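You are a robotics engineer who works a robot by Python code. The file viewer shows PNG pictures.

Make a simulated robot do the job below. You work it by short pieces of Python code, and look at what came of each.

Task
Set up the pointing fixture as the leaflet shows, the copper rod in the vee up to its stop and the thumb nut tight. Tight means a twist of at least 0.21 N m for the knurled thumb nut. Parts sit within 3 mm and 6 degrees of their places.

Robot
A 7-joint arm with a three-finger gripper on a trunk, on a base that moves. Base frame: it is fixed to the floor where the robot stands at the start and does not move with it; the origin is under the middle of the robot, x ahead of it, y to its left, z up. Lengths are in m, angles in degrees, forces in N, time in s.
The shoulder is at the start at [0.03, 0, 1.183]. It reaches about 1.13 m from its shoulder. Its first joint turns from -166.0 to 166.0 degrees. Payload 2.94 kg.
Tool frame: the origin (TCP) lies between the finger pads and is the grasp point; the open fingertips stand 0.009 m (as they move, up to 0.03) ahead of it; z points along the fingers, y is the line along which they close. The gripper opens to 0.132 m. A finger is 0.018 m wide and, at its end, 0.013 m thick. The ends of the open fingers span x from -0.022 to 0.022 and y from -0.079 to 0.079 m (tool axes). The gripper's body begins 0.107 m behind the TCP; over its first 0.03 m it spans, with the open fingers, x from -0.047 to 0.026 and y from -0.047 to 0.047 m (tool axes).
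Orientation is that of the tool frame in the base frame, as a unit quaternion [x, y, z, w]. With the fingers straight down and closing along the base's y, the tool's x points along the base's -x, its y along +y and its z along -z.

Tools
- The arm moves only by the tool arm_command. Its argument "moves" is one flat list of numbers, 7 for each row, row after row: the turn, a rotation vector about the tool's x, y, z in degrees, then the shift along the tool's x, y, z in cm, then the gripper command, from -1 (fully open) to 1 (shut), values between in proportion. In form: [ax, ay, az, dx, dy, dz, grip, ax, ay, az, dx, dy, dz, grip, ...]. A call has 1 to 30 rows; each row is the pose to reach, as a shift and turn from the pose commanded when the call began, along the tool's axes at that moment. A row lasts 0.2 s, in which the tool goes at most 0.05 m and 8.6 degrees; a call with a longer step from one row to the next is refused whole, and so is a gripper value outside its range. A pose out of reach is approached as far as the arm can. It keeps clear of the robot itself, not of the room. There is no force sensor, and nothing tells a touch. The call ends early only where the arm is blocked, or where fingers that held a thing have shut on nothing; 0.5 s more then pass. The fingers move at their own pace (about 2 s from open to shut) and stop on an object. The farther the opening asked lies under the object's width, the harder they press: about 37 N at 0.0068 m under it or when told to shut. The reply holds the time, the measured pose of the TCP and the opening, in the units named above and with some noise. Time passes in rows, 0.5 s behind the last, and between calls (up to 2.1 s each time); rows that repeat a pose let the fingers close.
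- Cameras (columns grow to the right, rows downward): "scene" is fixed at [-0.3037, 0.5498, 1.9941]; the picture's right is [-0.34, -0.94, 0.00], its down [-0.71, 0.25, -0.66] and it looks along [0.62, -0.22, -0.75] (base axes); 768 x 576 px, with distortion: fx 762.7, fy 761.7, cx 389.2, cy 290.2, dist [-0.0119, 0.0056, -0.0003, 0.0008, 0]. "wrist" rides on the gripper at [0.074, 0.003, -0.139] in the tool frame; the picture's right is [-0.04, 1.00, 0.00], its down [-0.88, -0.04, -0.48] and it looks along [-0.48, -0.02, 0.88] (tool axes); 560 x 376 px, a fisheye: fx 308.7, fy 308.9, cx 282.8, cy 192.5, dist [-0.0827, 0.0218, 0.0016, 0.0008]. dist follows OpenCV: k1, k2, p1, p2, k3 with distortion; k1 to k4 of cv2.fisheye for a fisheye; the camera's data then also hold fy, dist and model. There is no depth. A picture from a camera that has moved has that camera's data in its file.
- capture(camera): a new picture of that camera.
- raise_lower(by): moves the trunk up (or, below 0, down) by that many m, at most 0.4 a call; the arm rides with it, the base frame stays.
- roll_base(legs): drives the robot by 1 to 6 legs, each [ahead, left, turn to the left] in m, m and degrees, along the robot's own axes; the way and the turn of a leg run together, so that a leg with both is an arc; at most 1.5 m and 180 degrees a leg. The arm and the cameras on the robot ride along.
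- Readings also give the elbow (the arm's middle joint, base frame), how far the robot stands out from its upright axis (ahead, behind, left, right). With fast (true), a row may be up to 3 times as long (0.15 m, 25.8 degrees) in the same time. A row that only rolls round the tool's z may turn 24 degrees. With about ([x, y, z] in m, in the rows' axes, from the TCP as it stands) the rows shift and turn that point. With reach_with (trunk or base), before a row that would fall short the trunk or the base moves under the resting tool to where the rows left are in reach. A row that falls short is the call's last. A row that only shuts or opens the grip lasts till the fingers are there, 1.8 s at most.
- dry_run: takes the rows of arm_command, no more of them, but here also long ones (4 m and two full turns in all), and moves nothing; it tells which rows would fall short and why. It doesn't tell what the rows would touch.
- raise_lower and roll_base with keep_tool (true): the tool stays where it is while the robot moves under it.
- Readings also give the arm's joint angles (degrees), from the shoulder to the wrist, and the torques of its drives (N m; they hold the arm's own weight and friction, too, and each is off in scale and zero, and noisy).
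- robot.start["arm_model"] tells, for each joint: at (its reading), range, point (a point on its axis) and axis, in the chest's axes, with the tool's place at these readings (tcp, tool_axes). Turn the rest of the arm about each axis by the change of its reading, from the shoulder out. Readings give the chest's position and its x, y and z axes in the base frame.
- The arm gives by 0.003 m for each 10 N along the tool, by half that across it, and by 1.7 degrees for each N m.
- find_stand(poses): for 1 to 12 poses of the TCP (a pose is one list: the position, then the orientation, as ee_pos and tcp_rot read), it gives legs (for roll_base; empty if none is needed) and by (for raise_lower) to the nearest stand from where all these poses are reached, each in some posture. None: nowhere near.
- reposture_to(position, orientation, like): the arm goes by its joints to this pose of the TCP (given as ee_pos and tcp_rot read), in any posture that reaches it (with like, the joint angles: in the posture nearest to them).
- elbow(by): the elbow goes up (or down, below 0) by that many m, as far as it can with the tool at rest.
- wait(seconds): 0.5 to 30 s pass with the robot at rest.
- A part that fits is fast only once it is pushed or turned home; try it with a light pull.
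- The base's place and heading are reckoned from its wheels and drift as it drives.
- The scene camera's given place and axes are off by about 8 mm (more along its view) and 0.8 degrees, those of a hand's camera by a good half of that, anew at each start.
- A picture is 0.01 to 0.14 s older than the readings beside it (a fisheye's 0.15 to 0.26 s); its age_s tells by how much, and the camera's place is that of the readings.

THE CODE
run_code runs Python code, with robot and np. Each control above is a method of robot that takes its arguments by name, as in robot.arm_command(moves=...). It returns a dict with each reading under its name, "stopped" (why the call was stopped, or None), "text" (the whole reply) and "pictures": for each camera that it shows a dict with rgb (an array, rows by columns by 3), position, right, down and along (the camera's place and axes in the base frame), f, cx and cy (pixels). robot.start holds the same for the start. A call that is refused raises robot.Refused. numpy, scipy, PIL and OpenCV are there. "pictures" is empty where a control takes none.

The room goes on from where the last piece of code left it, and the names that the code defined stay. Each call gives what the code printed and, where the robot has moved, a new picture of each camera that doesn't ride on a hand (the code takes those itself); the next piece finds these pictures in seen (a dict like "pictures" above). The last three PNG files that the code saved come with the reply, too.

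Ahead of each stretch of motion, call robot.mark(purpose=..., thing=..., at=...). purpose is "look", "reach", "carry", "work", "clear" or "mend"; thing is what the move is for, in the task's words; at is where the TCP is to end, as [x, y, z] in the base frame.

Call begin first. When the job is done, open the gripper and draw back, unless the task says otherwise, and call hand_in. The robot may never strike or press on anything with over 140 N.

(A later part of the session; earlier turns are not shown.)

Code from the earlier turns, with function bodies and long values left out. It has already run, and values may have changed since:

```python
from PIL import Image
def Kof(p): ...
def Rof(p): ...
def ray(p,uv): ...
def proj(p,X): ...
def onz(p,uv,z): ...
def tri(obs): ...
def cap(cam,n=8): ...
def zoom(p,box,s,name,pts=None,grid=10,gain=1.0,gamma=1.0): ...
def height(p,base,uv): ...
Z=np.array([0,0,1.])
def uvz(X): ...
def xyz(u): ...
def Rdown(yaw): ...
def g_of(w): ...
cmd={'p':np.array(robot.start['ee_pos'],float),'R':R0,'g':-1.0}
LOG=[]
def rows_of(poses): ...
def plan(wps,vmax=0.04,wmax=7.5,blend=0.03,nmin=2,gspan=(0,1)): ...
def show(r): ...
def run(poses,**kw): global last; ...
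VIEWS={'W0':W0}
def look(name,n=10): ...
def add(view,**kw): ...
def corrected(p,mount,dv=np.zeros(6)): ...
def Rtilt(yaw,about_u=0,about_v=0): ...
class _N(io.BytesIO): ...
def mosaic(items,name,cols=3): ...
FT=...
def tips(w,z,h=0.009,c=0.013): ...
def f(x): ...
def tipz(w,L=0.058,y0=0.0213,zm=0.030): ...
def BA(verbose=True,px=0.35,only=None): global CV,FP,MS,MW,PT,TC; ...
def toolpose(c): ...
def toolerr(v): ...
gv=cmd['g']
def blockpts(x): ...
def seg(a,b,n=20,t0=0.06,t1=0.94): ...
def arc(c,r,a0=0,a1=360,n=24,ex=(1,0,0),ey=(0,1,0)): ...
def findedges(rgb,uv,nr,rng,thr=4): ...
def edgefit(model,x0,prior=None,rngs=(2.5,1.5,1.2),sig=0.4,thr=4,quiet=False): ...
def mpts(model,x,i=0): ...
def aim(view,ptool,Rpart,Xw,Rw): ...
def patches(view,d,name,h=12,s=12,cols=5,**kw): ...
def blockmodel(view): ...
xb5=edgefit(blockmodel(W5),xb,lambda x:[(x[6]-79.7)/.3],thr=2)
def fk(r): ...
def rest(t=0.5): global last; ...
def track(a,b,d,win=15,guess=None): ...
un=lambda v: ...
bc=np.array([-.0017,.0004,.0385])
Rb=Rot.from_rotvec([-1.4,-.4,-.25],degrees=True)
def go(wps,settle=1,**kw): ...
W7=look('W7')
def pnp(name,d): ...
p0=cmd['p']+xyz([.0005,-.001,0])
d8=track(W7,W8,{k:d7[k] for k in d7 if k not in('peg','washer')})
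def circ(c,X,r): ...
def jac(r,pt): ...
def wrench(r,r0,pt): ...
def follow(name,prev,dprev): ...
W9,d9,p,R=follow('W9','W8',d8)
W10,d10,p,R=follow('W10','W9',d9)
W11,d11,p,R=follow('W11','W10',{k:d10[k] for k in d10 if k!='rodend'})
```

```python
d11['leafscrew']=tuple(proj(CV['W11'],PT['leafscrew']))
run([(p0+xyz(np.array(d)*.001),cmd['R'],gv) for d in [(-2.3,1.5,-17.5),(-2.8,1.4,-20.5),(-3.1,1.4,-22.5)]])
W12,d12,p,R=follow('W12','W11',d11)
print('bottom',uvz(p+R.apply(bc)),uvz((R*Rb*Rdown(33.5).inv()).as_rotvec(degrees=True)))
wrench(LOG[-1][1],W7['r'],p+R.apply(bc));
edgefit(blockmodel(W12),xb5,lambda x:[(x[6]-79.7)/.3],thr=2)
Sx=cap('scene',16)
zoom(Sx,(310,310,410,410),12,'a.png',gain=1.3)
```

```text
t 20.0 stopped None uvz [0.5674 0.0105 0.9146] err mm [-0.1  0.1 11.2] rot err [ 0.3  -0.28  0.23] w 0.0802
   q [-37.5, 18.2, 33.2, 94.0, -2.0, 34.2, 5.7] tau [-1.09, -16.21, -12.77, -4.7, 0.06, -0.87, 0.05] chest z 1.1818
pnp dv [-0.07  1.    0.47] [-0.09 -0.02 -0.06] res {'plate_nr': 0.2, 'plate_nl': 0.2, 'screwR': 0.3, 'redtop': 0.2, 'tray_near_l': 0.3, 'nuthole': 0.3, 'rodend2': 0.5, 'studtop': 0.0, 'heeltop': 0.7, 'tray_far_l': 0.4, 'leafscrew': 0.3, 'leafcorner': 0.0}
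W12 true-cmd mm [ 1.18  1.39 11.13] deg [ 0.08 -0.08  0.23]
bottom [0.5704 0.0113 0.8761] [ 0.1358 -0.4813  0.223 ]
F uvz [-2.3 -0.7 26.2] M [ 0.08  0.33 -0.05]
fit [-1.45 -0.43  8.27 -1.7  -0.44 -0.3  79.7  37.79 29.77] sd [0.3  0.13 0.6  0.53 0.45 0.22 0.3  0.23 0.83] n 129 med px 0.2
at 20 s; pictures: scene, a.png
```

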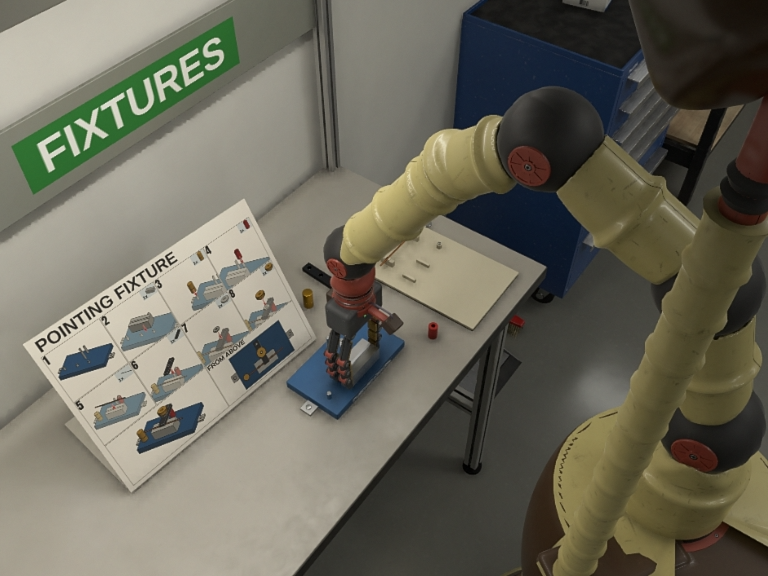

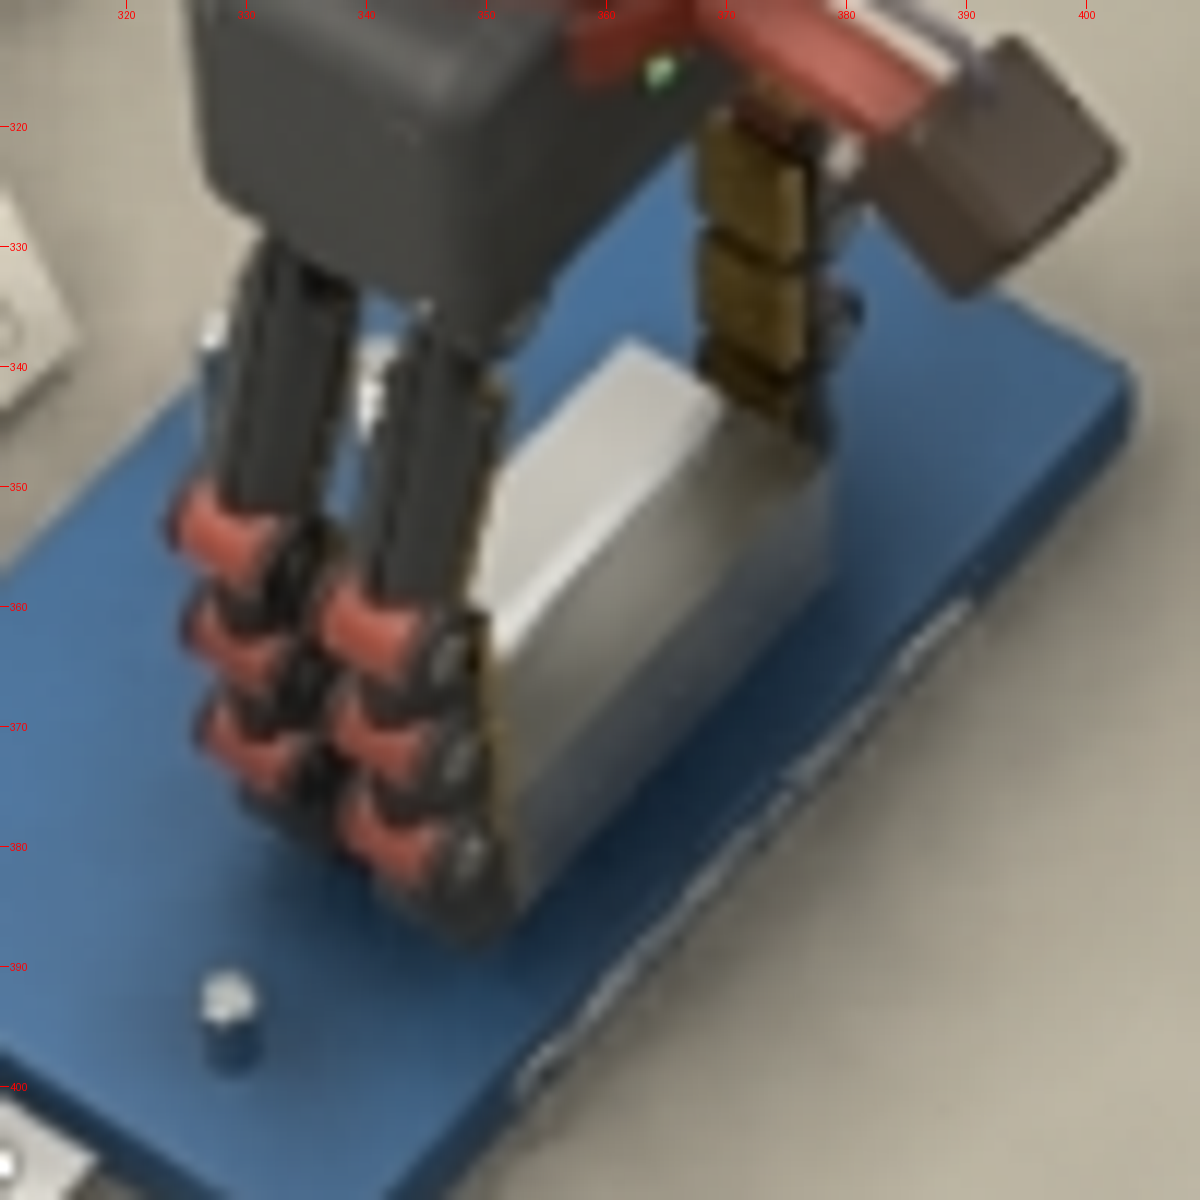

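```python
Lb=tri([(CV['S0'],(315.5,338.5)),(CV['W4'],(310.3,206.6)),(CV['W7'],(279.3,261.3))]);print(uvz(Lb[0]),Lb[1]);Lb=Lb[0]
# side edge: plane through W4 camera meets the scene ray of the top corner
n=np.cross(ray(CV['W4'],(310.3,206.6)),ray(CV['W4'],(310.2,324)));d=ray(CV['S0'],(244.3,198.2));o=CV['S0']['position']
Lt=o+d*((CV['W4']['position']-o)@n)/(d@n);print(uvz(Lt))
Lbl=onz(CV['S0'],(131,492),Lb[2]);print(uvz(Lbl),un(Lbl-Lb)@un(Lt-Lb))
LEAF=np.array([Lb+a*(Lt-Lb)+b*(Lbl-Lb) for a in np.linspace(0,1,120) for b in np.linspace(0,.5,60)])
def clear(p,R,w):
    Q=R.inv().apply(LEAF-p);out=[]
    for lo,hi in [((-.022,-w/2-.022,-.107),(.022,w/2+.022,.03)),((-.047,-.05,-.175),(.03,.05,-.107)),((.02,-.018,-.18),(.1,.022,-.125)),((-.045,-.045,-.3),(.045,.045,-.17))]:
        out.append(np.linalg.norm(np.maximum(np.maximum(np.array(lo)-Q,Q-hi),0),axis=1).min())
    return np.round(np.array(out)*1000)
print(uvz(PT['brasstop']))
for ph_ in [0,-20,-70,-75,-80,-85,-90]: print(ph_,clear(PT['brasstop']+Z*.008,Rdown(34+ph_),.045))
```

```text
[ 0.6812 -0.0045  0.8593] [array([ 0. , -0.1]), array([-0.1,  0.1]), array([ 0.3, -0.3])]
[ 0.8257 -0.0182  1.1256]
[0.7227 0.4134 0.8593] 0.0019809142041525875
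[ 0.7464 -0.0619  0.8951]
0 [ 5.  0. 49.  5.]
-20 [ 2.  2. 40. 16.]
-70 [18.  2. 17. 17.]
-75 [21.  5. 14. 14.]
-80 [24.  9. 11. 12.]
-85 [26. 12.  8.  9.]
-90 [28. 16.  4.  5.]
at 20 s; pictures: none, as the robot has not moved
```

```python
for ph_,ro,pi in [(0,8,0),(0,10,0),(0,12,0),(-15,8,0),(-15,10,0),(-25,10,0),(0,0,-25),(30,0,-15),(45,0,-12),(60,0,-12)]: print(ph_,ro,pi,clear(PT['brasstop']+Z*.010,Rtilt(34+ph_,ro,pi),.038))
```

```text
0 8 0 [16. 15. 62. 27.]
0 10 0 [17. 18. 65. 33.]
0 12 0 [17. 22. 69. 38.]
-15 8 0 [13. 18. 57. 37.]
-15 10 0 [15. 22. 61. 44.]
-25 10 0 [14. 23. 58. 49.]
0 0 -25 [11. 23. 82. 74.]
30 0 -15 [12. 24. 90. 65.]
45 0 -12 [14. 25. 92. 59.]
60 0 -12 [18. 29. 97. 57.]
at 20 s; pictures: none, as the robot has not moved
```

```python
robot.mark(purpose='clear',thing='vee block',at=xyz([0.585,0.0,0.99]).tolist())
pr=p0+xyz([-.0015,.0017,-.0115]);Rr=cmd['R'];go_=g_of(0.096)
ps=[(p0+xyz([-.002,.0016,-.015]),Rr,gv),(pr,Rr,gv),(pr,Rr,go_)]
def chain(ps,wps,**kw):
    old=dict(cmd);cmd['p'],cmd['R'],cmd['g']=np.array(ps[-1][0]),ps[-1][1],ps[-1][2]
    try: out=ps+plan(wps,**kw)
    finally: cmd.update(old)
    return out
ps=chain(ps,[(pr+Z*0.05,Rr,go_),(xyz([0.585,0.0,0.99]),Rtilt(34,1.5),go_)],vmax=0.025)
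run(ps+[ps[-1]])
W13=look('W13')
zoom(W13,(0,0,560,376),3,'a.png',grid=20,pts=proj(corrected(W13,MW),list(PT.values())))
```

```text
t 22.8 stopped None uvz [0.5828 0.0026 0.991 ] err mm [-2.2  2.6  1. ] rot err [-0.15 -0.29 -0.03] w 0.0955
   q [-35.2, 14.0, 29.1, 93.5, 2.0, 42.9, -0.3] tau [0.13, -25.52, -20.78, -9.47, 0.02, 0.12, 0.18] chest z 1.1811
at 23 s; pictures: scene, a.png
```

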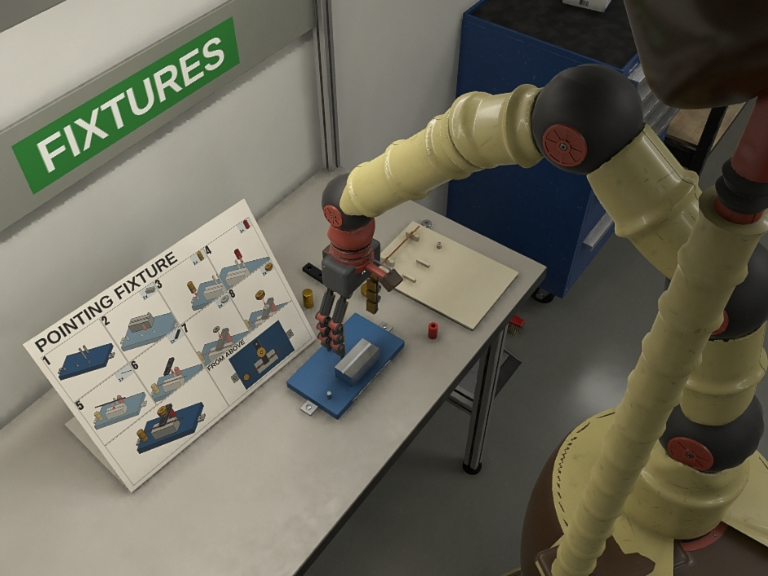

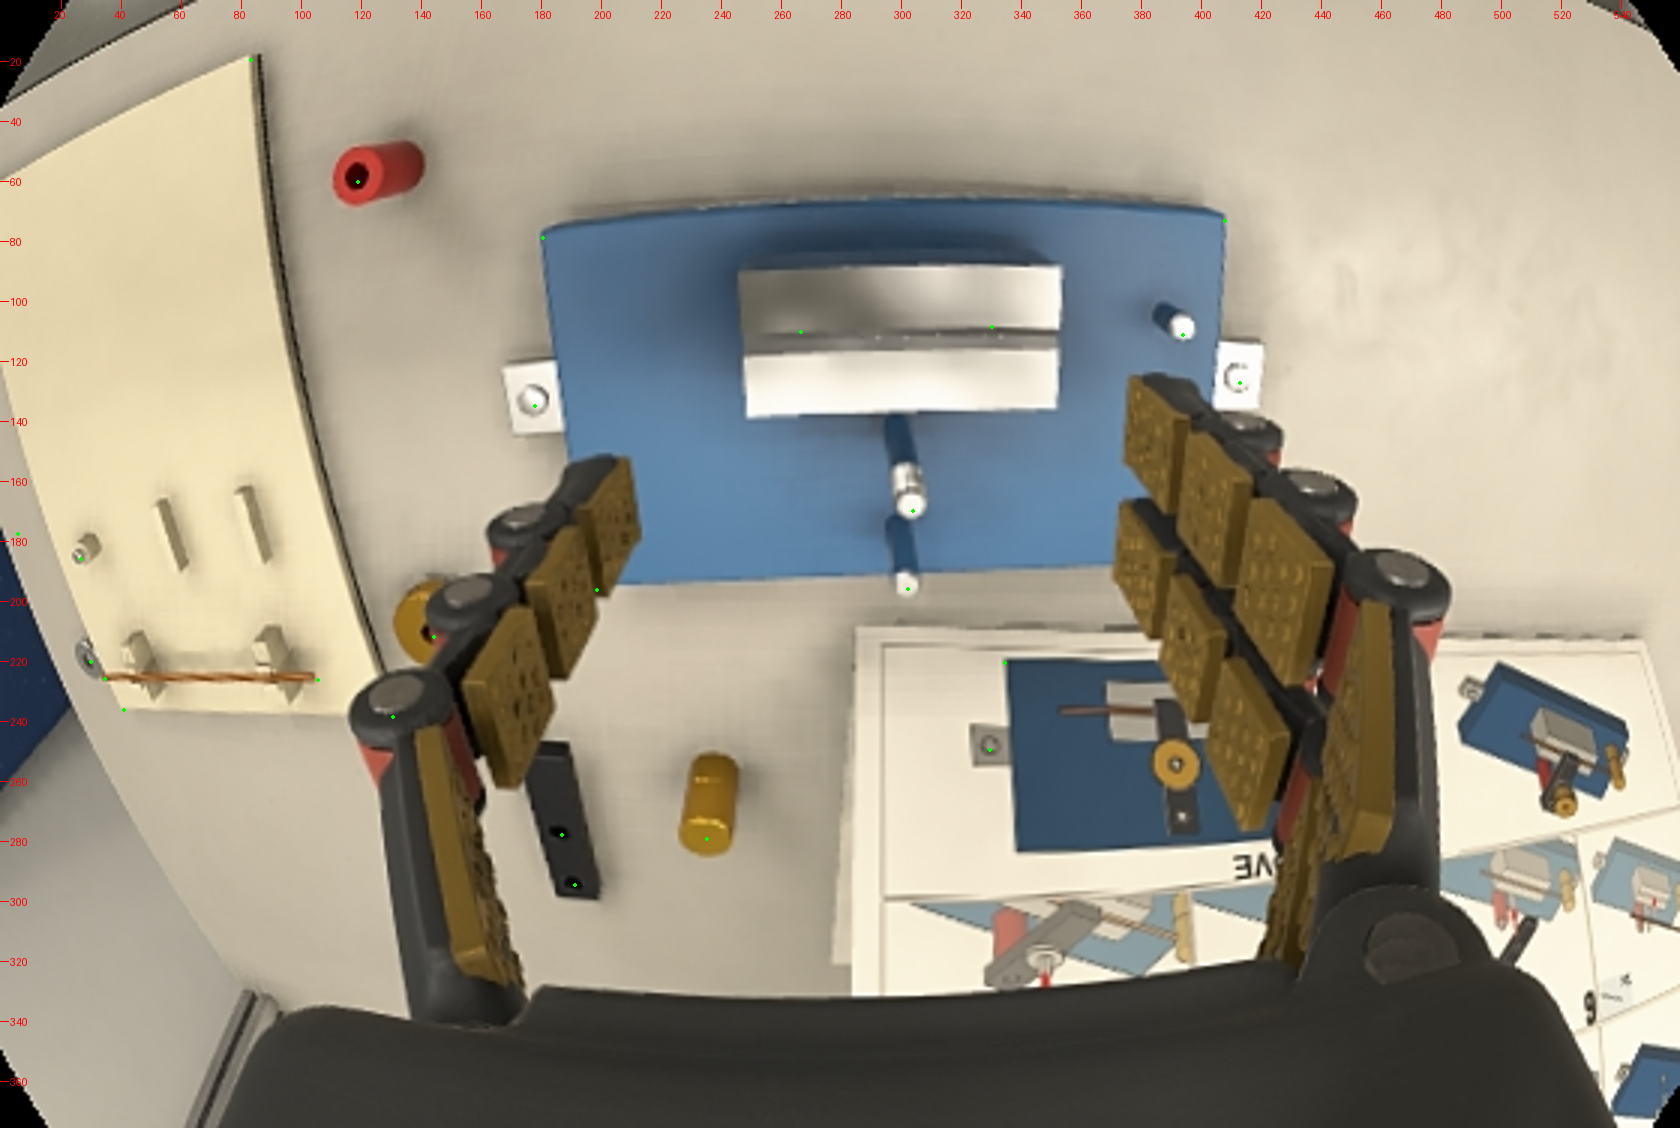

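```python
d13=dict(plate_nr=(179.8,76.7),plate_nl=(407.8,70.7),screwR=(177.3,132.7),screwL=(412.3,125.2),redtop=(118.3,58),tray_near_l=(83,17.6),rodend2=(104.3,225.3),rodend=(33.5,225),studtop=(303.2,168),heeltop=(301.7,194.6),stoptop=(393.3,108.7),
 peg=(26,184.8),leafscrew=(329.2,248),leafcorner=(334,219.3),brasstop=(234.3,278.4),sh2=(185.5,276.8),sh1=(190.3,293.7),tray_far_r=(39.6,235.5),washer=(28.8,219.4))
patches(W13,d13,'a.png')
Image.fromarray(np.clip(W13['rgb'],0,255).astype(np.uint8)).crop((280,200,560,376)).rotate(180).resize((1680,1056),Image.BICUBIC).save('b.png')
```

```text
['plate_nr', 'plate_nl', 'screwR', 'screwL', 'redtop', 'tray_near_l', 'rodend2', 'rodend', 'studtop', 'heeltop', 'stoptop', 'peg', 'leafscrew', 'leafcorner', 'brasstop', 'sh2', 'sh1', 'tray_far_r', 'washer']
at 23 s; pictures: a.png, b.png
```

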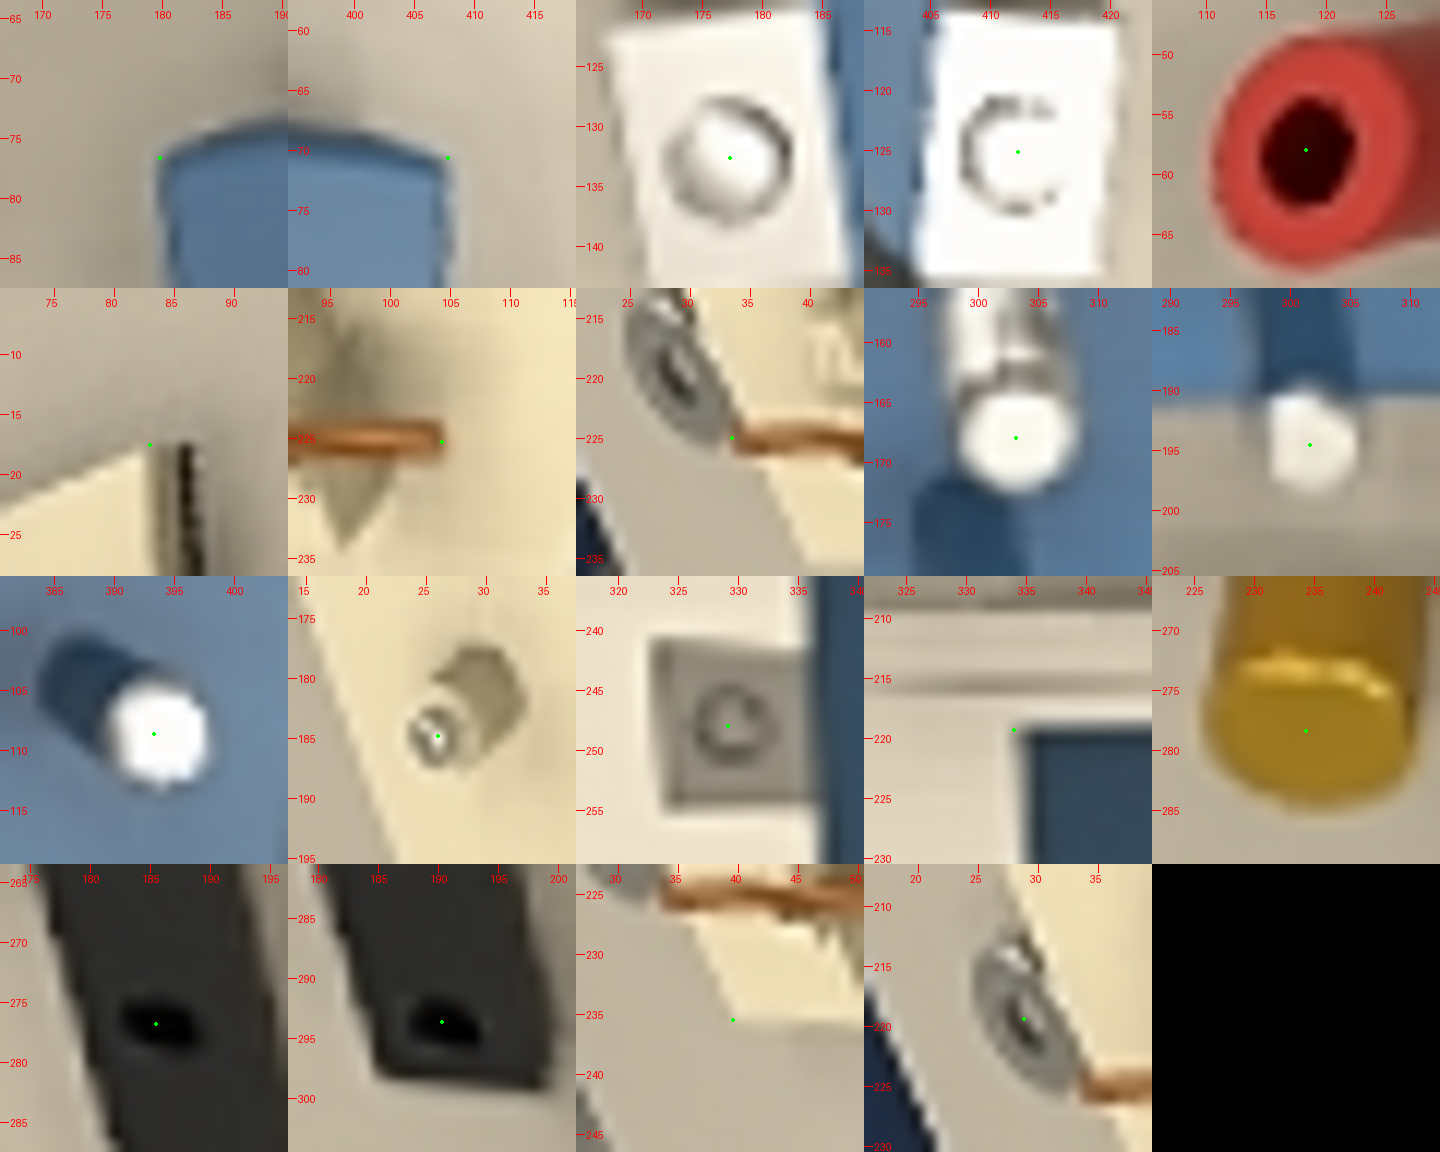

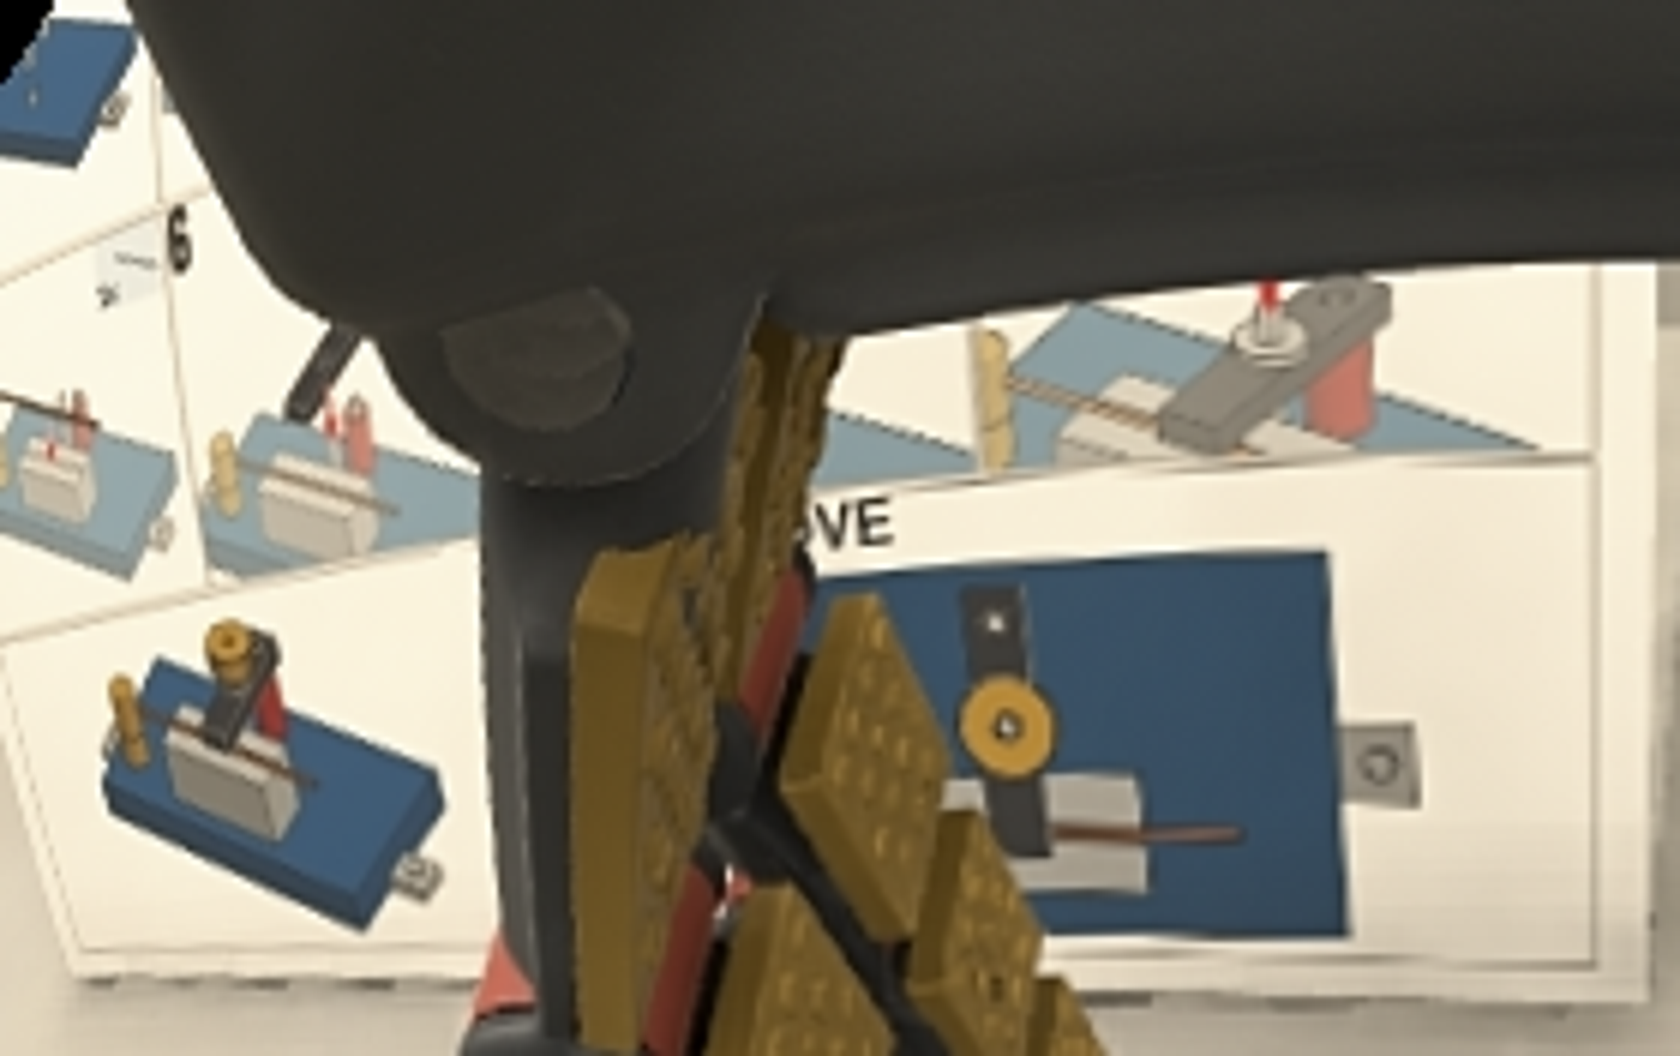

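```python
d13.update(redtop=(118.4,58.2),screwR=(177.1,133),screwL=(412.3,125.4),studtop=(303.2,168.2),heeltop=(301.8,194.4),stoptop=(393.7,108.7),peg=(25.8,185),leafscrew=(329.5,248),sh2=(185.7,276.9),sh1=(190.5,293.8),brasstop=(234.5,278.4),washer=(28.7,219.7))
add('W13',**d13);add('W10',**{k:d10[k] for k in d10 if k not in('heeltop','rodend')})
BA(only=['stoptop','studtop','heeltop','plate_nr','plate_nl','plate_fr','brasstop','redtop','nuthole','sh1','sh2','washer','rodend','rodend2'])
toolerr('W13')
Rbr=Rtilt(32,9);bt=PT['brasstop']
pgb=bt-Z*0.022-Rbr.apply([0,0,0.030])
robot.mark(purpose='reach',thing='brass stop',at=pgb.tolist())
gb=g_of(0.040)
ps=plan([(xyz([0.66,-0.062,0.985]),Rtilt(33,6),gb),(pgb+Z*0.036,Rbr,gb)],vmax=0.03,blend=0.05)
for p,R,g in ps: print(uvz(p),clear(p,R,0.06))
assert min(clear(p,R,0.045).min() for p,R,g in ps)>10
run(ps+[ps[-1]])
W14=look('W14')
zoom(W14,(0,0,560,376),3,'a.png',grid=20,pts=proj(corrected(W14,MW),list(PT.values())))
```

```text
rms px 0.18810627535985594 MW [-4.1668  3.8177  1.3424] [-0.4234 -0.4783 -0.1998] sd [0.3113 0.5082 0.5542] [0.1547 0.0924 0.0417] 
MS [-2.7471  1.4624 -5.6012] [0.0396 0.4112 0.2154] FP [0.0592 0.0209 0.0299] 0.00015669687405144532
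W0 [-0.7  0.6  0.5] [ 0.14 -0.   -0.01]
W1 [ 1.1  0.3 -0.6] [-0.05 -0.13 -0.01]
W2 [ 1.  -0.3 -0.7] [-0.07  0.03 -0.08]
W3 [-1.1  0.   0.1] [0.08 0.11 0.05]
W4 [-0.8 -0.2  0.9] [-0.09 -0.11  0.04]
W6 [-0.5 -0.6 -0.2] [-0.  0.  0.]
W10 [-0.  -0.8  0.4] [-0.06 -0.04 -0.  ]
W13 [ 1.4  1.  -0.4] [0.09 0.04 0.02]
redtop [ 0.5084 -0.14    0.888 ] [0.5 0.5 0.8] {'S0': (0.1, 0.3), 'W0': (-0.2, -0.0), 'W1': (0.1, 0.1), 'W2': (0.0, 0.3), 'W4': (0.0, -0.2), 'W6': (-0.0, 0.0), 'W13': (-0.1, 0.1), 'W10': (-0.0, -0.1)}
nuthole [ 0.6689 -0.1544  0.8748] [0.6 0.6 0.9] {'S0': (0.1, 0.3), 'W0': (-0.1, 0.1), 'W2': (0.1, 0.2), 'W3': (0.0, 0.1), 'W6': (-0.0, 0.0), 'W10': (-0.0, -0.2)}
washer [ 0.6879 -0.3863  0.8618] [0.8 0.5 1. ] {'S0': (0.1, 0.1), 'W0': (0.4, 0.7), 'W1': (0.0, -0.1), 'W2': (-0.0, -0.1), 'W3': (-0.1, -0.1), 'W4': (-0.2, 0.1), 'W6': (0.1, 0.2), 'W13': (0.2, -0.1)}
plate_nr [ 0.537  -0.0881  0.8743] [0.5 0.5 0.9] {'S0': (0.4, -0.5), 'W0': (0.1, -0.1), 'W1': (-0.2, -0.2), 'W2': (0.2, 0.1), 'W4': (-0.1, 0.1), 'W6': (0.1, 0.1), 'W13': (-0.0, -0.0), 'W10': (0.2, 0.0)}
plate_fr [ 0.6526 -0.0881  0.8748] [0.6 0.8 1. ] {'S0': (-0.3, 0.0), 'W0': (0.0, 0.3), 'W1': (-0.2, -0.4), 'W2': (-0.0, -0.3), 'W3': (0.2, 0.2)}
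brasstop [ 0.7462 -0.0615  0.8951] [0.7 0.7 1. ] {'S0': (-0.2, -0.2), 'W0': (-0.1, -0.4), 'W1': (-0.4, 0.0), 'W2': (-0.1, -0.0), 'W3': (0.4, 0.1), 'W4': (-0.0, -0.1), 'W13': (0.1, -0.0)}
rodend [ 0.6835 -0.3514  0.8822] [0.7 0.5 1. ] {'S0': (-0.1, -0.1), 'W0': (0.2, -0.1), 'W1': (-0.2, 0.2), 'W2': (0.1, -0.2), 'W3': (-0.1, 0.0), 'W4': (-0.0, 0.3), 'W6': (-0.0, -0.2), 'W13': (-0.0, -0.0)}
rodend2 [ 0.6827 -0.2106  0.8816] [0.7 0.5 0.9] {'W3': (-0.2, -0.4), 'W4': (0.2, 0.2), 'S0': (-0.1, 0.1), 'W6': (-0.3, 0.2), 'W13': (0.3, -0.1), 'W10': (-0.4, 0.2)}
sh2 [ 0.7716 -0.1307  0.8679] [0.8 0.7 1.1] {'W3': (-0.0, 0.1), 'W4': (-0.1, 0.0), 'S0': (0.2, 0.1), 'W13': (0.2, -0.0)}
sh1 [ 0.8034 -0.1327  0.8682] [0.9 0.7 1.1] {'W3': (-0.0, -0.3), 'W4': (0.0, 0.2), 'S0': (-0.0, 0.0), 'W13': (-0.1, 0.1)}
plate_nl [0.5385 0.1105 0.8739] [0.6 0.8 1.2] {'W4': (0.3, -0.1), 'S0': (0.0, -0.1), 'W6': (-0.1, -0.2), 'W13': (0.0, 0.4), 'W10': (-0.1, -0.1)}
stoptop [0.5707 0.0914 0.8903] [0.6 0.8 1.2] {'W4': (0.1, -0.1), 'S0': (0.0, 0.0), 'W13': (-0.1, 0.2)}
studtop [0.6043 0.0107 0.9307] [0.7 0.6 1.2] {'S0': (-0.2, 0.2), 'W6': (0.0, -0.0), 'W13': (-0.0, -0.2), 'W10': (-0.1, 0.2)}
heeltop [0.6355 0.0105 0.9133] [0.8 0.7 1.3] {'S0': (-0.2, -0.1), 'W6': (-0.1, 0.0), 'W13': (0.0, -0.1)}
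W13 true-cmd mm [-1.49  1.78  0.38] deg [-0.14 -0.12 -0.02]
[ 0.5911 -0.005   0.9896] [108. 151. 218. 183.]
[ 0.6058 -0.0172  0.9886] [ 94. 138. 205. 170.]
[ 0.6276 -0.0351  0.9871] [ 75. 118. 186. 150.]
[ 0.65   -0.0494  0.9831] [ 54.  98. 166. 129.]
[ 0.6732 -0.059   0.9757] [ 31.  74. 145. 107.]
[ 0.6974 -0.0637  0.9648] [  4.  50. 122.  83.]
[ 0.7222 -0.0651  0.9516] [ 1. 26. 98. 59.]
[ 0.7391 -0.0659  0.9425] [ 2. 20. 83. 45.]
[ 0.7461 -0.0662  0.9388] [ 4. 21. 77. 41.]
Traceback (most recent call last):
  File "code36", line 12, in <module>
    assert min(clear(p,R,0.045).min() for p,R,g in ps)>10
           ^^^^^^^^^^^^^^^^^^^^^^^^^^^^^^^^^^^^^^^^^^^^^^
AssertionError
at 23 s; pictures: none, as the robot has not moved
```

```python
gb=g_of(0.038)
ps=plan([(xyz([0.68,-0.092,0.975]),Rtilt(33,7),gb),(pgb+Z*0.034,Rbr,gb)],vmax=0.03,blend=0.05)
print([clear(p,R,0.038).min() for p,R,g in ps])
assert min(clear(p,R,0.038).min() for p,R,g in ps)>12
run(ps+[ps[-1]])
W14=look('W14')
zoom(W14,(0,0,560,376),3,'a.png',grid=20,pts=proj(corrected(W14,MW),list(PT.values())))
```

```text
[np.float64(108.0), np.float64(96.0), np.float64(78.0), np.float64(60.0), np.float64(46.0), np.float64(35.0), np.float64(29.0), np.float64(21.0), np.float64(16.0), np.float64(15.0)]
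t 25.5 stopped None uvz [ 0.7447 -0.0648  0.9374] err mm [-1.4  1.4  0.6] rot err [-0.04  0.04  0.26] w 0.0376
   q [-26.8, 40.3, 21.2, 65.5, 11.2, 54.0, -12.1] tau [-0.34, -34.77, -24.64, -11.19, 0.23, 0.03, 0.15] chest z 1.1819
at 25 s; pictures: scene, a.png
```

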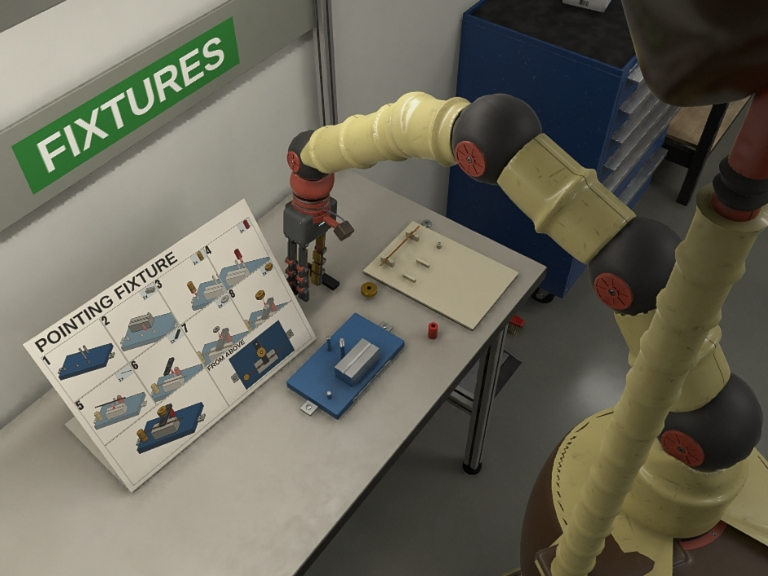

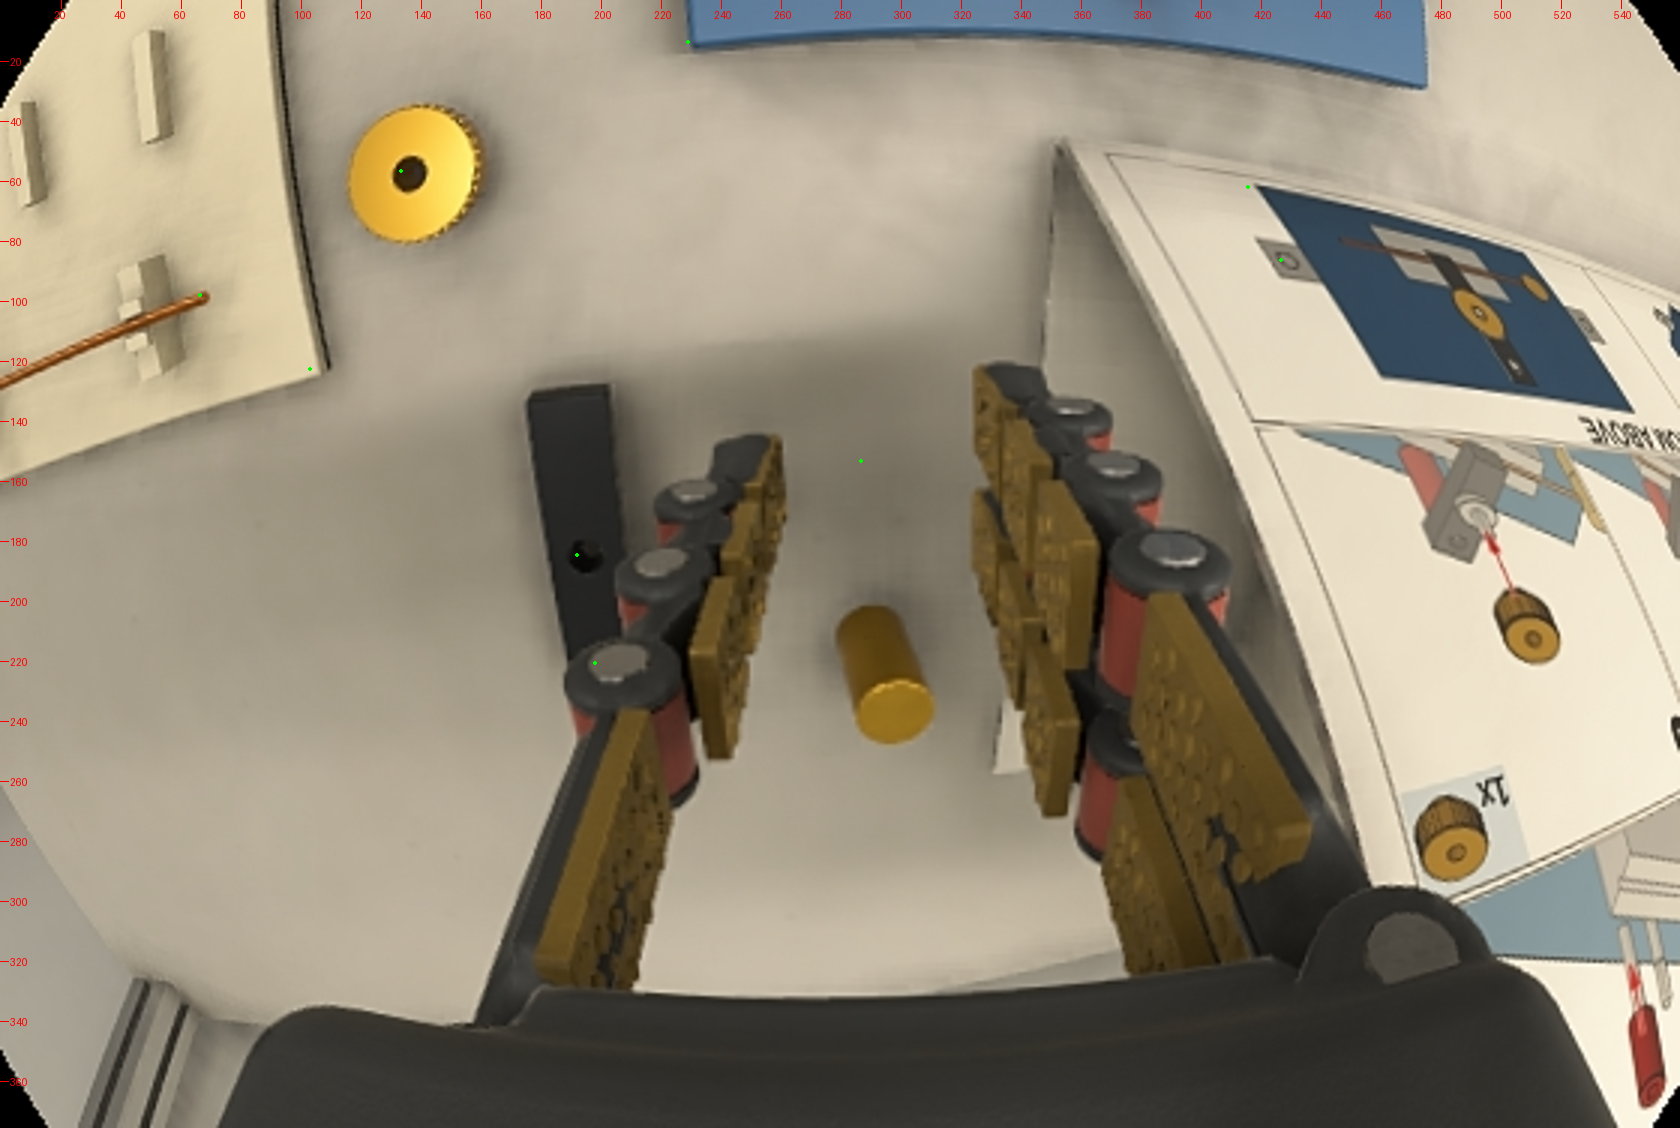

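```python
d14=dict(nuthole=(135.7,57.4),plate_fr=(230.3,15.7),rodend2=(68,98.7),tray_far_l=(105.3,124.3),sh2=(194.6,185),leafcorner=(417.7,61.2),leafscrew=(428.6,86.3),plate_fl=(475,29.3))
p,R=pnp('W14',d14)
print(uvz(onz(CV['W14'],(297.5,236.6),0.8951)))
patches(W14,d14,'a.png',cols=4)
Sx=cap('scene',16)
zoom(Sx,(250,200,370,320),9,'b.png',gain=1.3,pts=proj(CV['S0'],onz(CV['W14'],(297.5,236.6),0.8951)))
zoom(cap('wrist',10),(230,110,370,270),8,'c.png')
```

```text
pnp dv [ 0.09 -1.2   0.02] [-0.1  -0.06 -0.32] res {'nuthole': 0.3, 'plate_fr': 1.6, 'rodend2': 0.2, 'tray_far_l': 1.1, 'sh2': 0.2, 'leafcorner': 0.8, 'leafscrew': 0.1}
W14 true-cmd mm [-2.    0.16 -0.  ] deg [-0.05  0.22 -0.06]
[ 0.812  -0.06    0.8951]
['nuthole', 'plate_fr', 'rodend2', 'tray_far_l', 'sh2', 'leafcorner', 'leafscrew', 'plate_fl']
at 25 s; pictures: a.png, b.png, c.png
```

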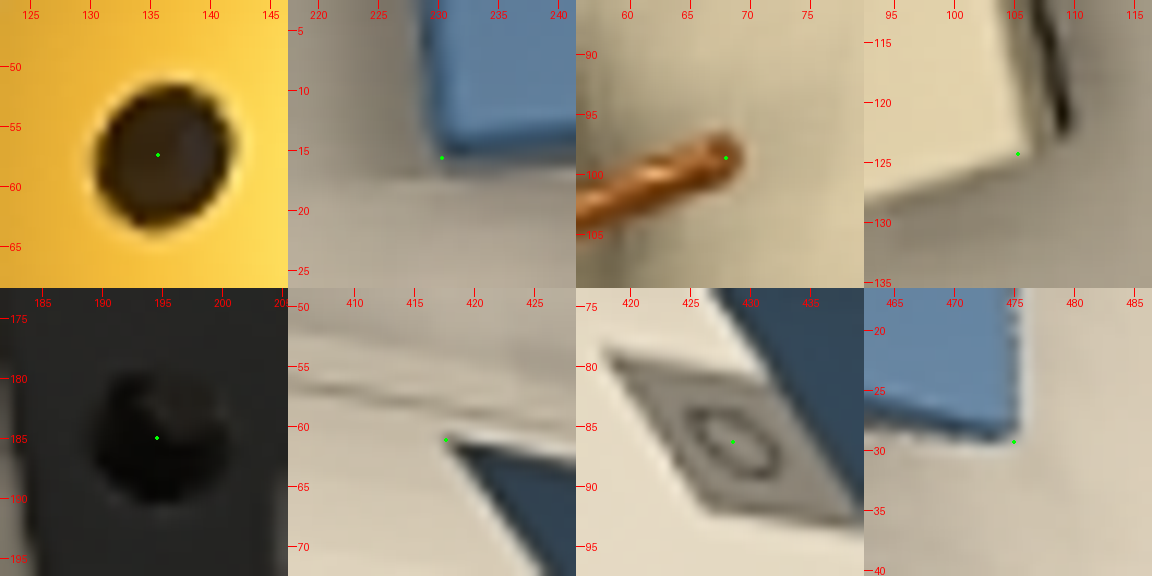

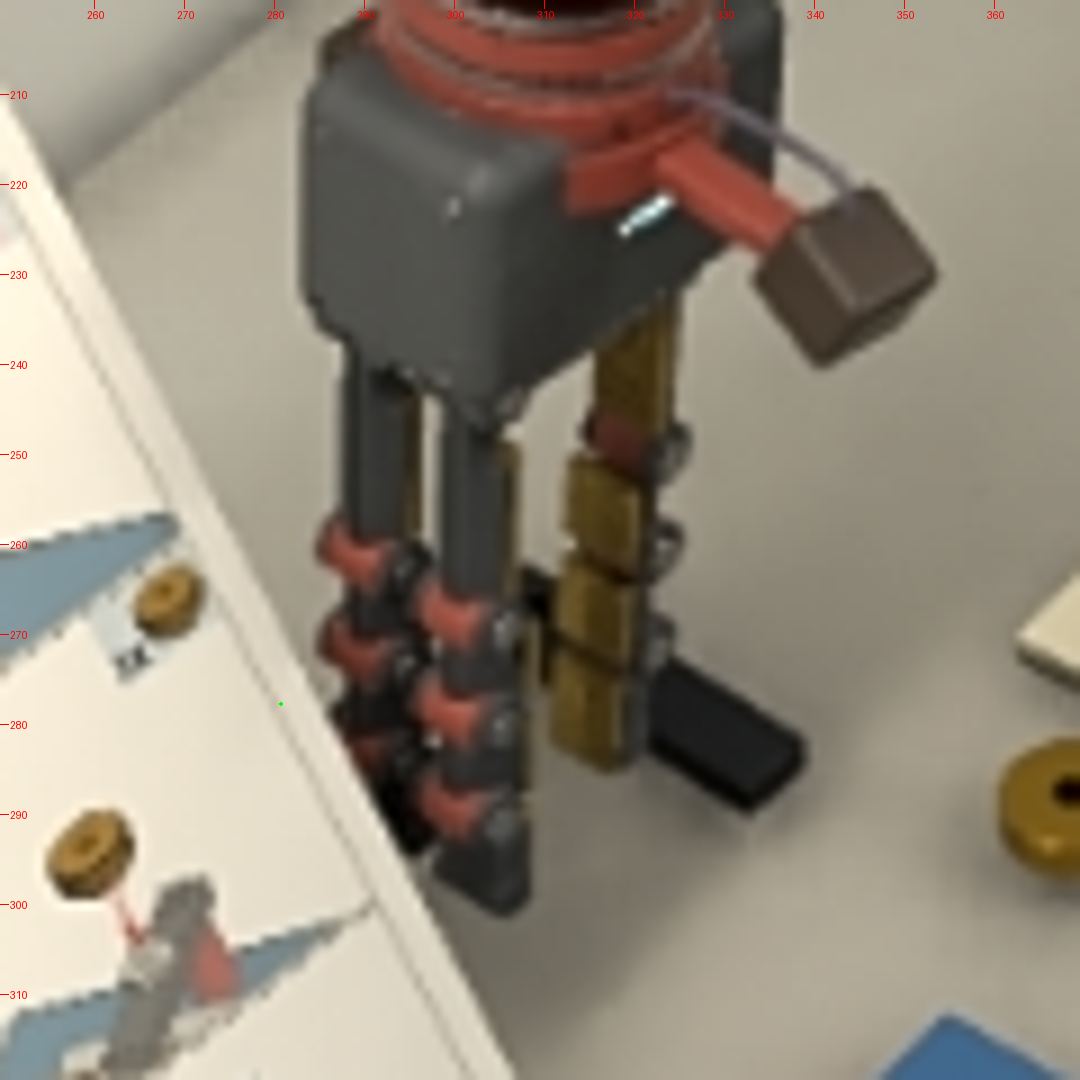

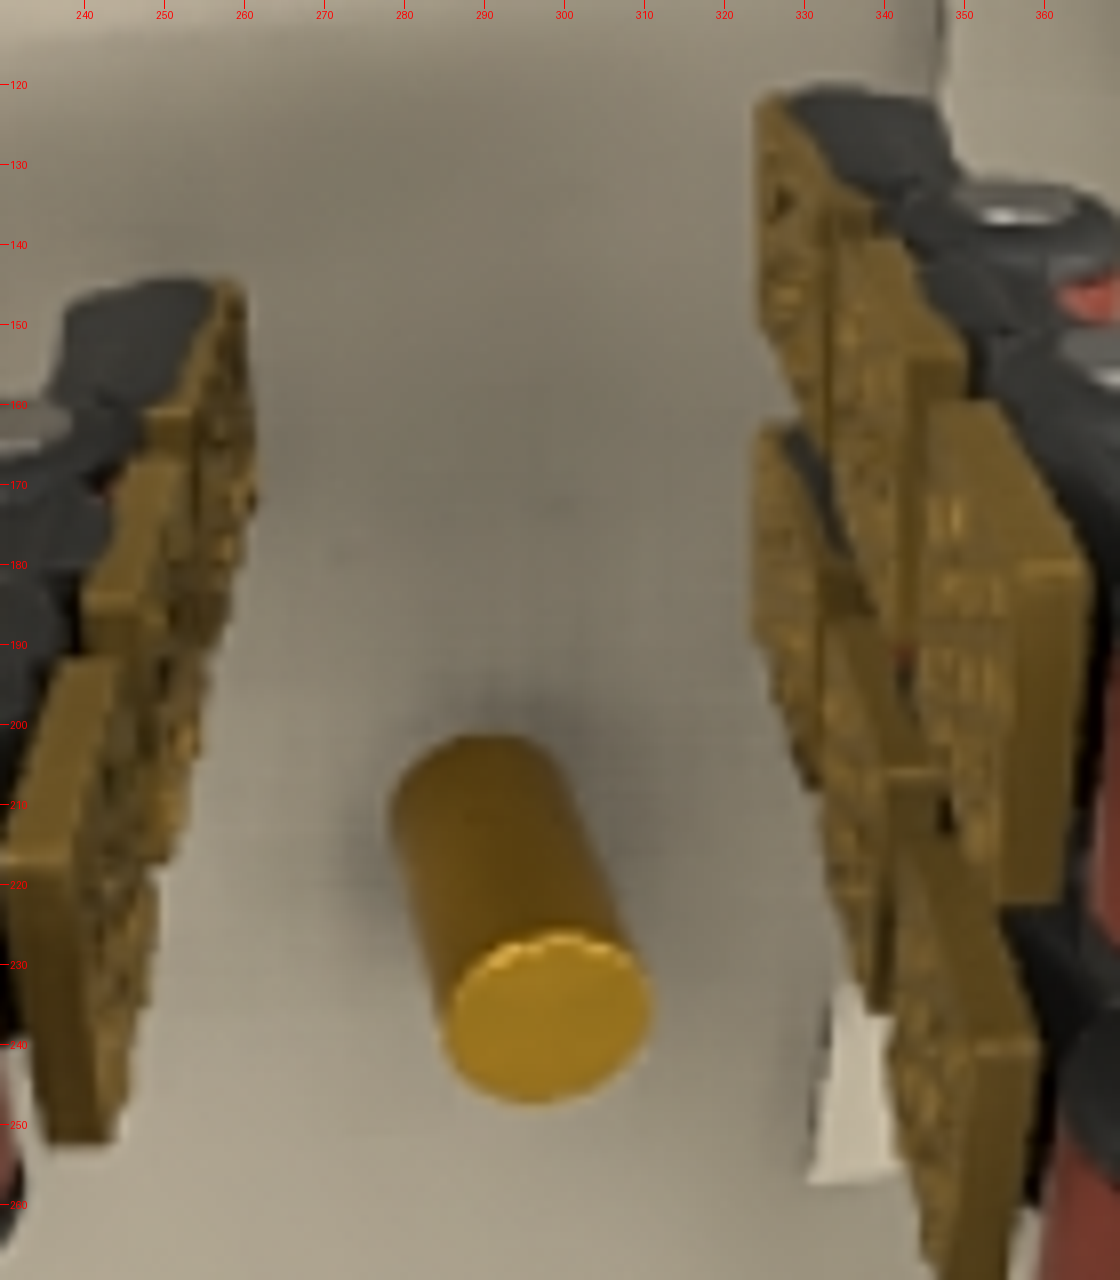

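```python
def cyl(c,top,ax,r,H,rt=None,sides=(.1,.9),ns=10,toparc=(100,260),botarc=(-70,70),nt=14):
    """outline of a cylinder; ax points from top to bottom; angle 0 faces the camera"""
    top=np.array(top,float);ax=un(ax);e=c['position']-top;e=e-ax*(e@ax);D=np.linalg.norm(e);e/=D;f=np.cross(ax,e)
    a=np.arccos(min(r/D,.99));S=[]
    if sides:
        for sg in(1,-1):
            o=r*(np.cos(a)*e+sg*np.sin(a)*f);S.append(seg(top+o,top+o+ax*H,ns,*sides))
    if toparc: S.append(arc(top,rt or r,*toparc,nt,e,f))
    if botarc: S.append(arc(top+ax*H,r,*botarc,nt,e,f))
    return np.concatenate(S)
d14.update(nuthole=(136.2,57.5),tray_far_l=(106,123.8),leafcorner=(417.3,60.6),plate_fr=(229.8,15.8))
add('W14',**d14);add('S0',plate_fl=(286,382.3))
FT.append((0.038,[(260,144.3),(261.8,171.5),(323.8,121.3),(323.8,150.3),(323.6,162.5),(323.3,189)]))
BA(only=['nuthole','sh2','plate_fl','plate_fr']);toolerr('W14')
mb=lambda vs:(lambda x:[(CV[v],VIEWS[v]['rgb'],cyl(CV[v],xyz(x[:3]*.001),-Z,x[3]*.001,x[4]*.001)) for v in vs])
xo=edgefit(mb(['W2','W3','W4','W13','S0']),[746.2,-61.5,895,9.8,37])
xn=edgefit(mb(['W14']),[812,-60,895,9.8,37],lambda x:[(x[2]-xo[2])/.2])
zoom(W14,(260,190,330,260),12,'a.png',pts=mpts(mb(['W14']),xn))
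bt=xyz(xn[:3]*.001);pgb=bt-Z*0.022-Rbr.apply([0,0,0.030])+xyz([.0018,-.0003,0])
print(clear(pgb,Rbr,.038),clear(pgb+Z*.03,Rbr,.038),'foot',uvz(onz(CV['W14'],(330,257),.86)))
robot.mark(purpose='reach',thing='brass stop',at=pgb.tolist())
ps=plan([(pgb+Z*0.030,Rbr,gb)],vmax=0.025)
assert min(clear(p,R,0.038).min() for p,R,g in ps)>10
run(ps+[ps[-1]])
W15=look('W15')
zoom(W15,(0,0,560,376),3,'b.png',grid=20,pts=proj(corrected(W15,MW),list(PT.values())+[bt]))
```

```text
rms px 0.20795112194946308 MW [-4.0776  3.8479  1.7423] [-0.439  -0.4893 -0.2164] sd [0.3018 0.4652 0.4525] [0.1391 0.0905 0.0412] 
MS [-2.1965  0.894  -7.3804] [0.0061 0.3663 0.2066] FP [0.0617 0.0194 0.0301] -0.00033284779064130323
W0 [-0.7  0.6  0.5] [ 0.14 -0.   -0.01]
W1 [ 1.2  0.4 -0.7] [-0.05 -0.14 -0.02]
W2 [ 1.2 -0.3 -0.8] [-0.08  0.02 -0.08]
W3 [-0.9  0.  -0. ] [0.07 0.11 0.04]
W4 [-0.9  0.1  0.8] [-0.1  -0.1   0.07]
W6 [-0.6 -0.3 -0.3] [0.03 0.02 0.01]
W10 [-0.1 -0.6  0.3] [-0.02 -0.03  0.01]
W13 [ 1.4  1.3 -0.5] [0.09 0.06 0.05]
W14 [-0.1 -1.2  0.7] [-0.06 -0.02 -0.04]
nuthole [ 0.6695 -0.154   0.874 ] [0.5 0.5 0.8] {'S0': (0.1, 0.3), 'W0': (0.0, 0.0), 'W2': (0.2, 0.1), 'W3': (0.1, 0.0), 'W6': (0.1, -0.1), 'W10': (0.1, -0.3), 'W14': (-0.2, 0.2)}
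plate_fr [ 0.6533 -0.0885  0.8742] [0.5 0.5 0.8] {'S0': (-0.1, -0.3), 'W0': (-0.1, 0.6), 'W1': (-0.4, -0.3), 'W2': (-0.2, -0.1), 'W3': (-0.0, 0.5), 'W14': (0.3, -0.4)}
sh2 [ 0.7723 -0.1302  0.8671] [0.7 0.6 1. ] {'W3': (0.1, 0.0), 'W4': (-0.0, -0.0), 'S0': (0.2, 0.2), 'W13': (0.3, -0.1), 'W14': (-0.1, 0.1)}
plate_fl [0.6542 0.1115 0.8724] [0.7 0.8 1. ] {'W14': (-0.1, -0.1), 'S0': (-0.3, -0.1)}
W14 true-cmd mm [-2.32  0.74  0.71] deg [0.01 0.24 0.21]
fit [747.   -60.92 895.01   9.77  37.37] sd [0.1  0.07 0.15 0.07 0.22] n 239 med px 0.11
fit [812.94 -58.55 895.01   9.71  37.29] sd [0.24 0.09 0.2  0.09 0.51] n 47 med px 0.11
[36. 20. 47. 29.] [27. 16. 46. 28.] foot [ 0.8702 -0.0231  0.86  ]
t 26.8 stopped None uvz [ 0.8144 -0.0608  0.9341] err mm [-0.1  2.7  1.5] rot err [-0.    0.14  0.27] w 0.0376
   q [-27.7, 53.0, 14.4, 50.9, 10.2, 62.4, -9.4] tau [-0.39, -39.98, -24.93, -11.38, 0.47, 0.08, 0.15] chest z 1.1807
at 27 s; pictures: scene, a.png, b.png
```

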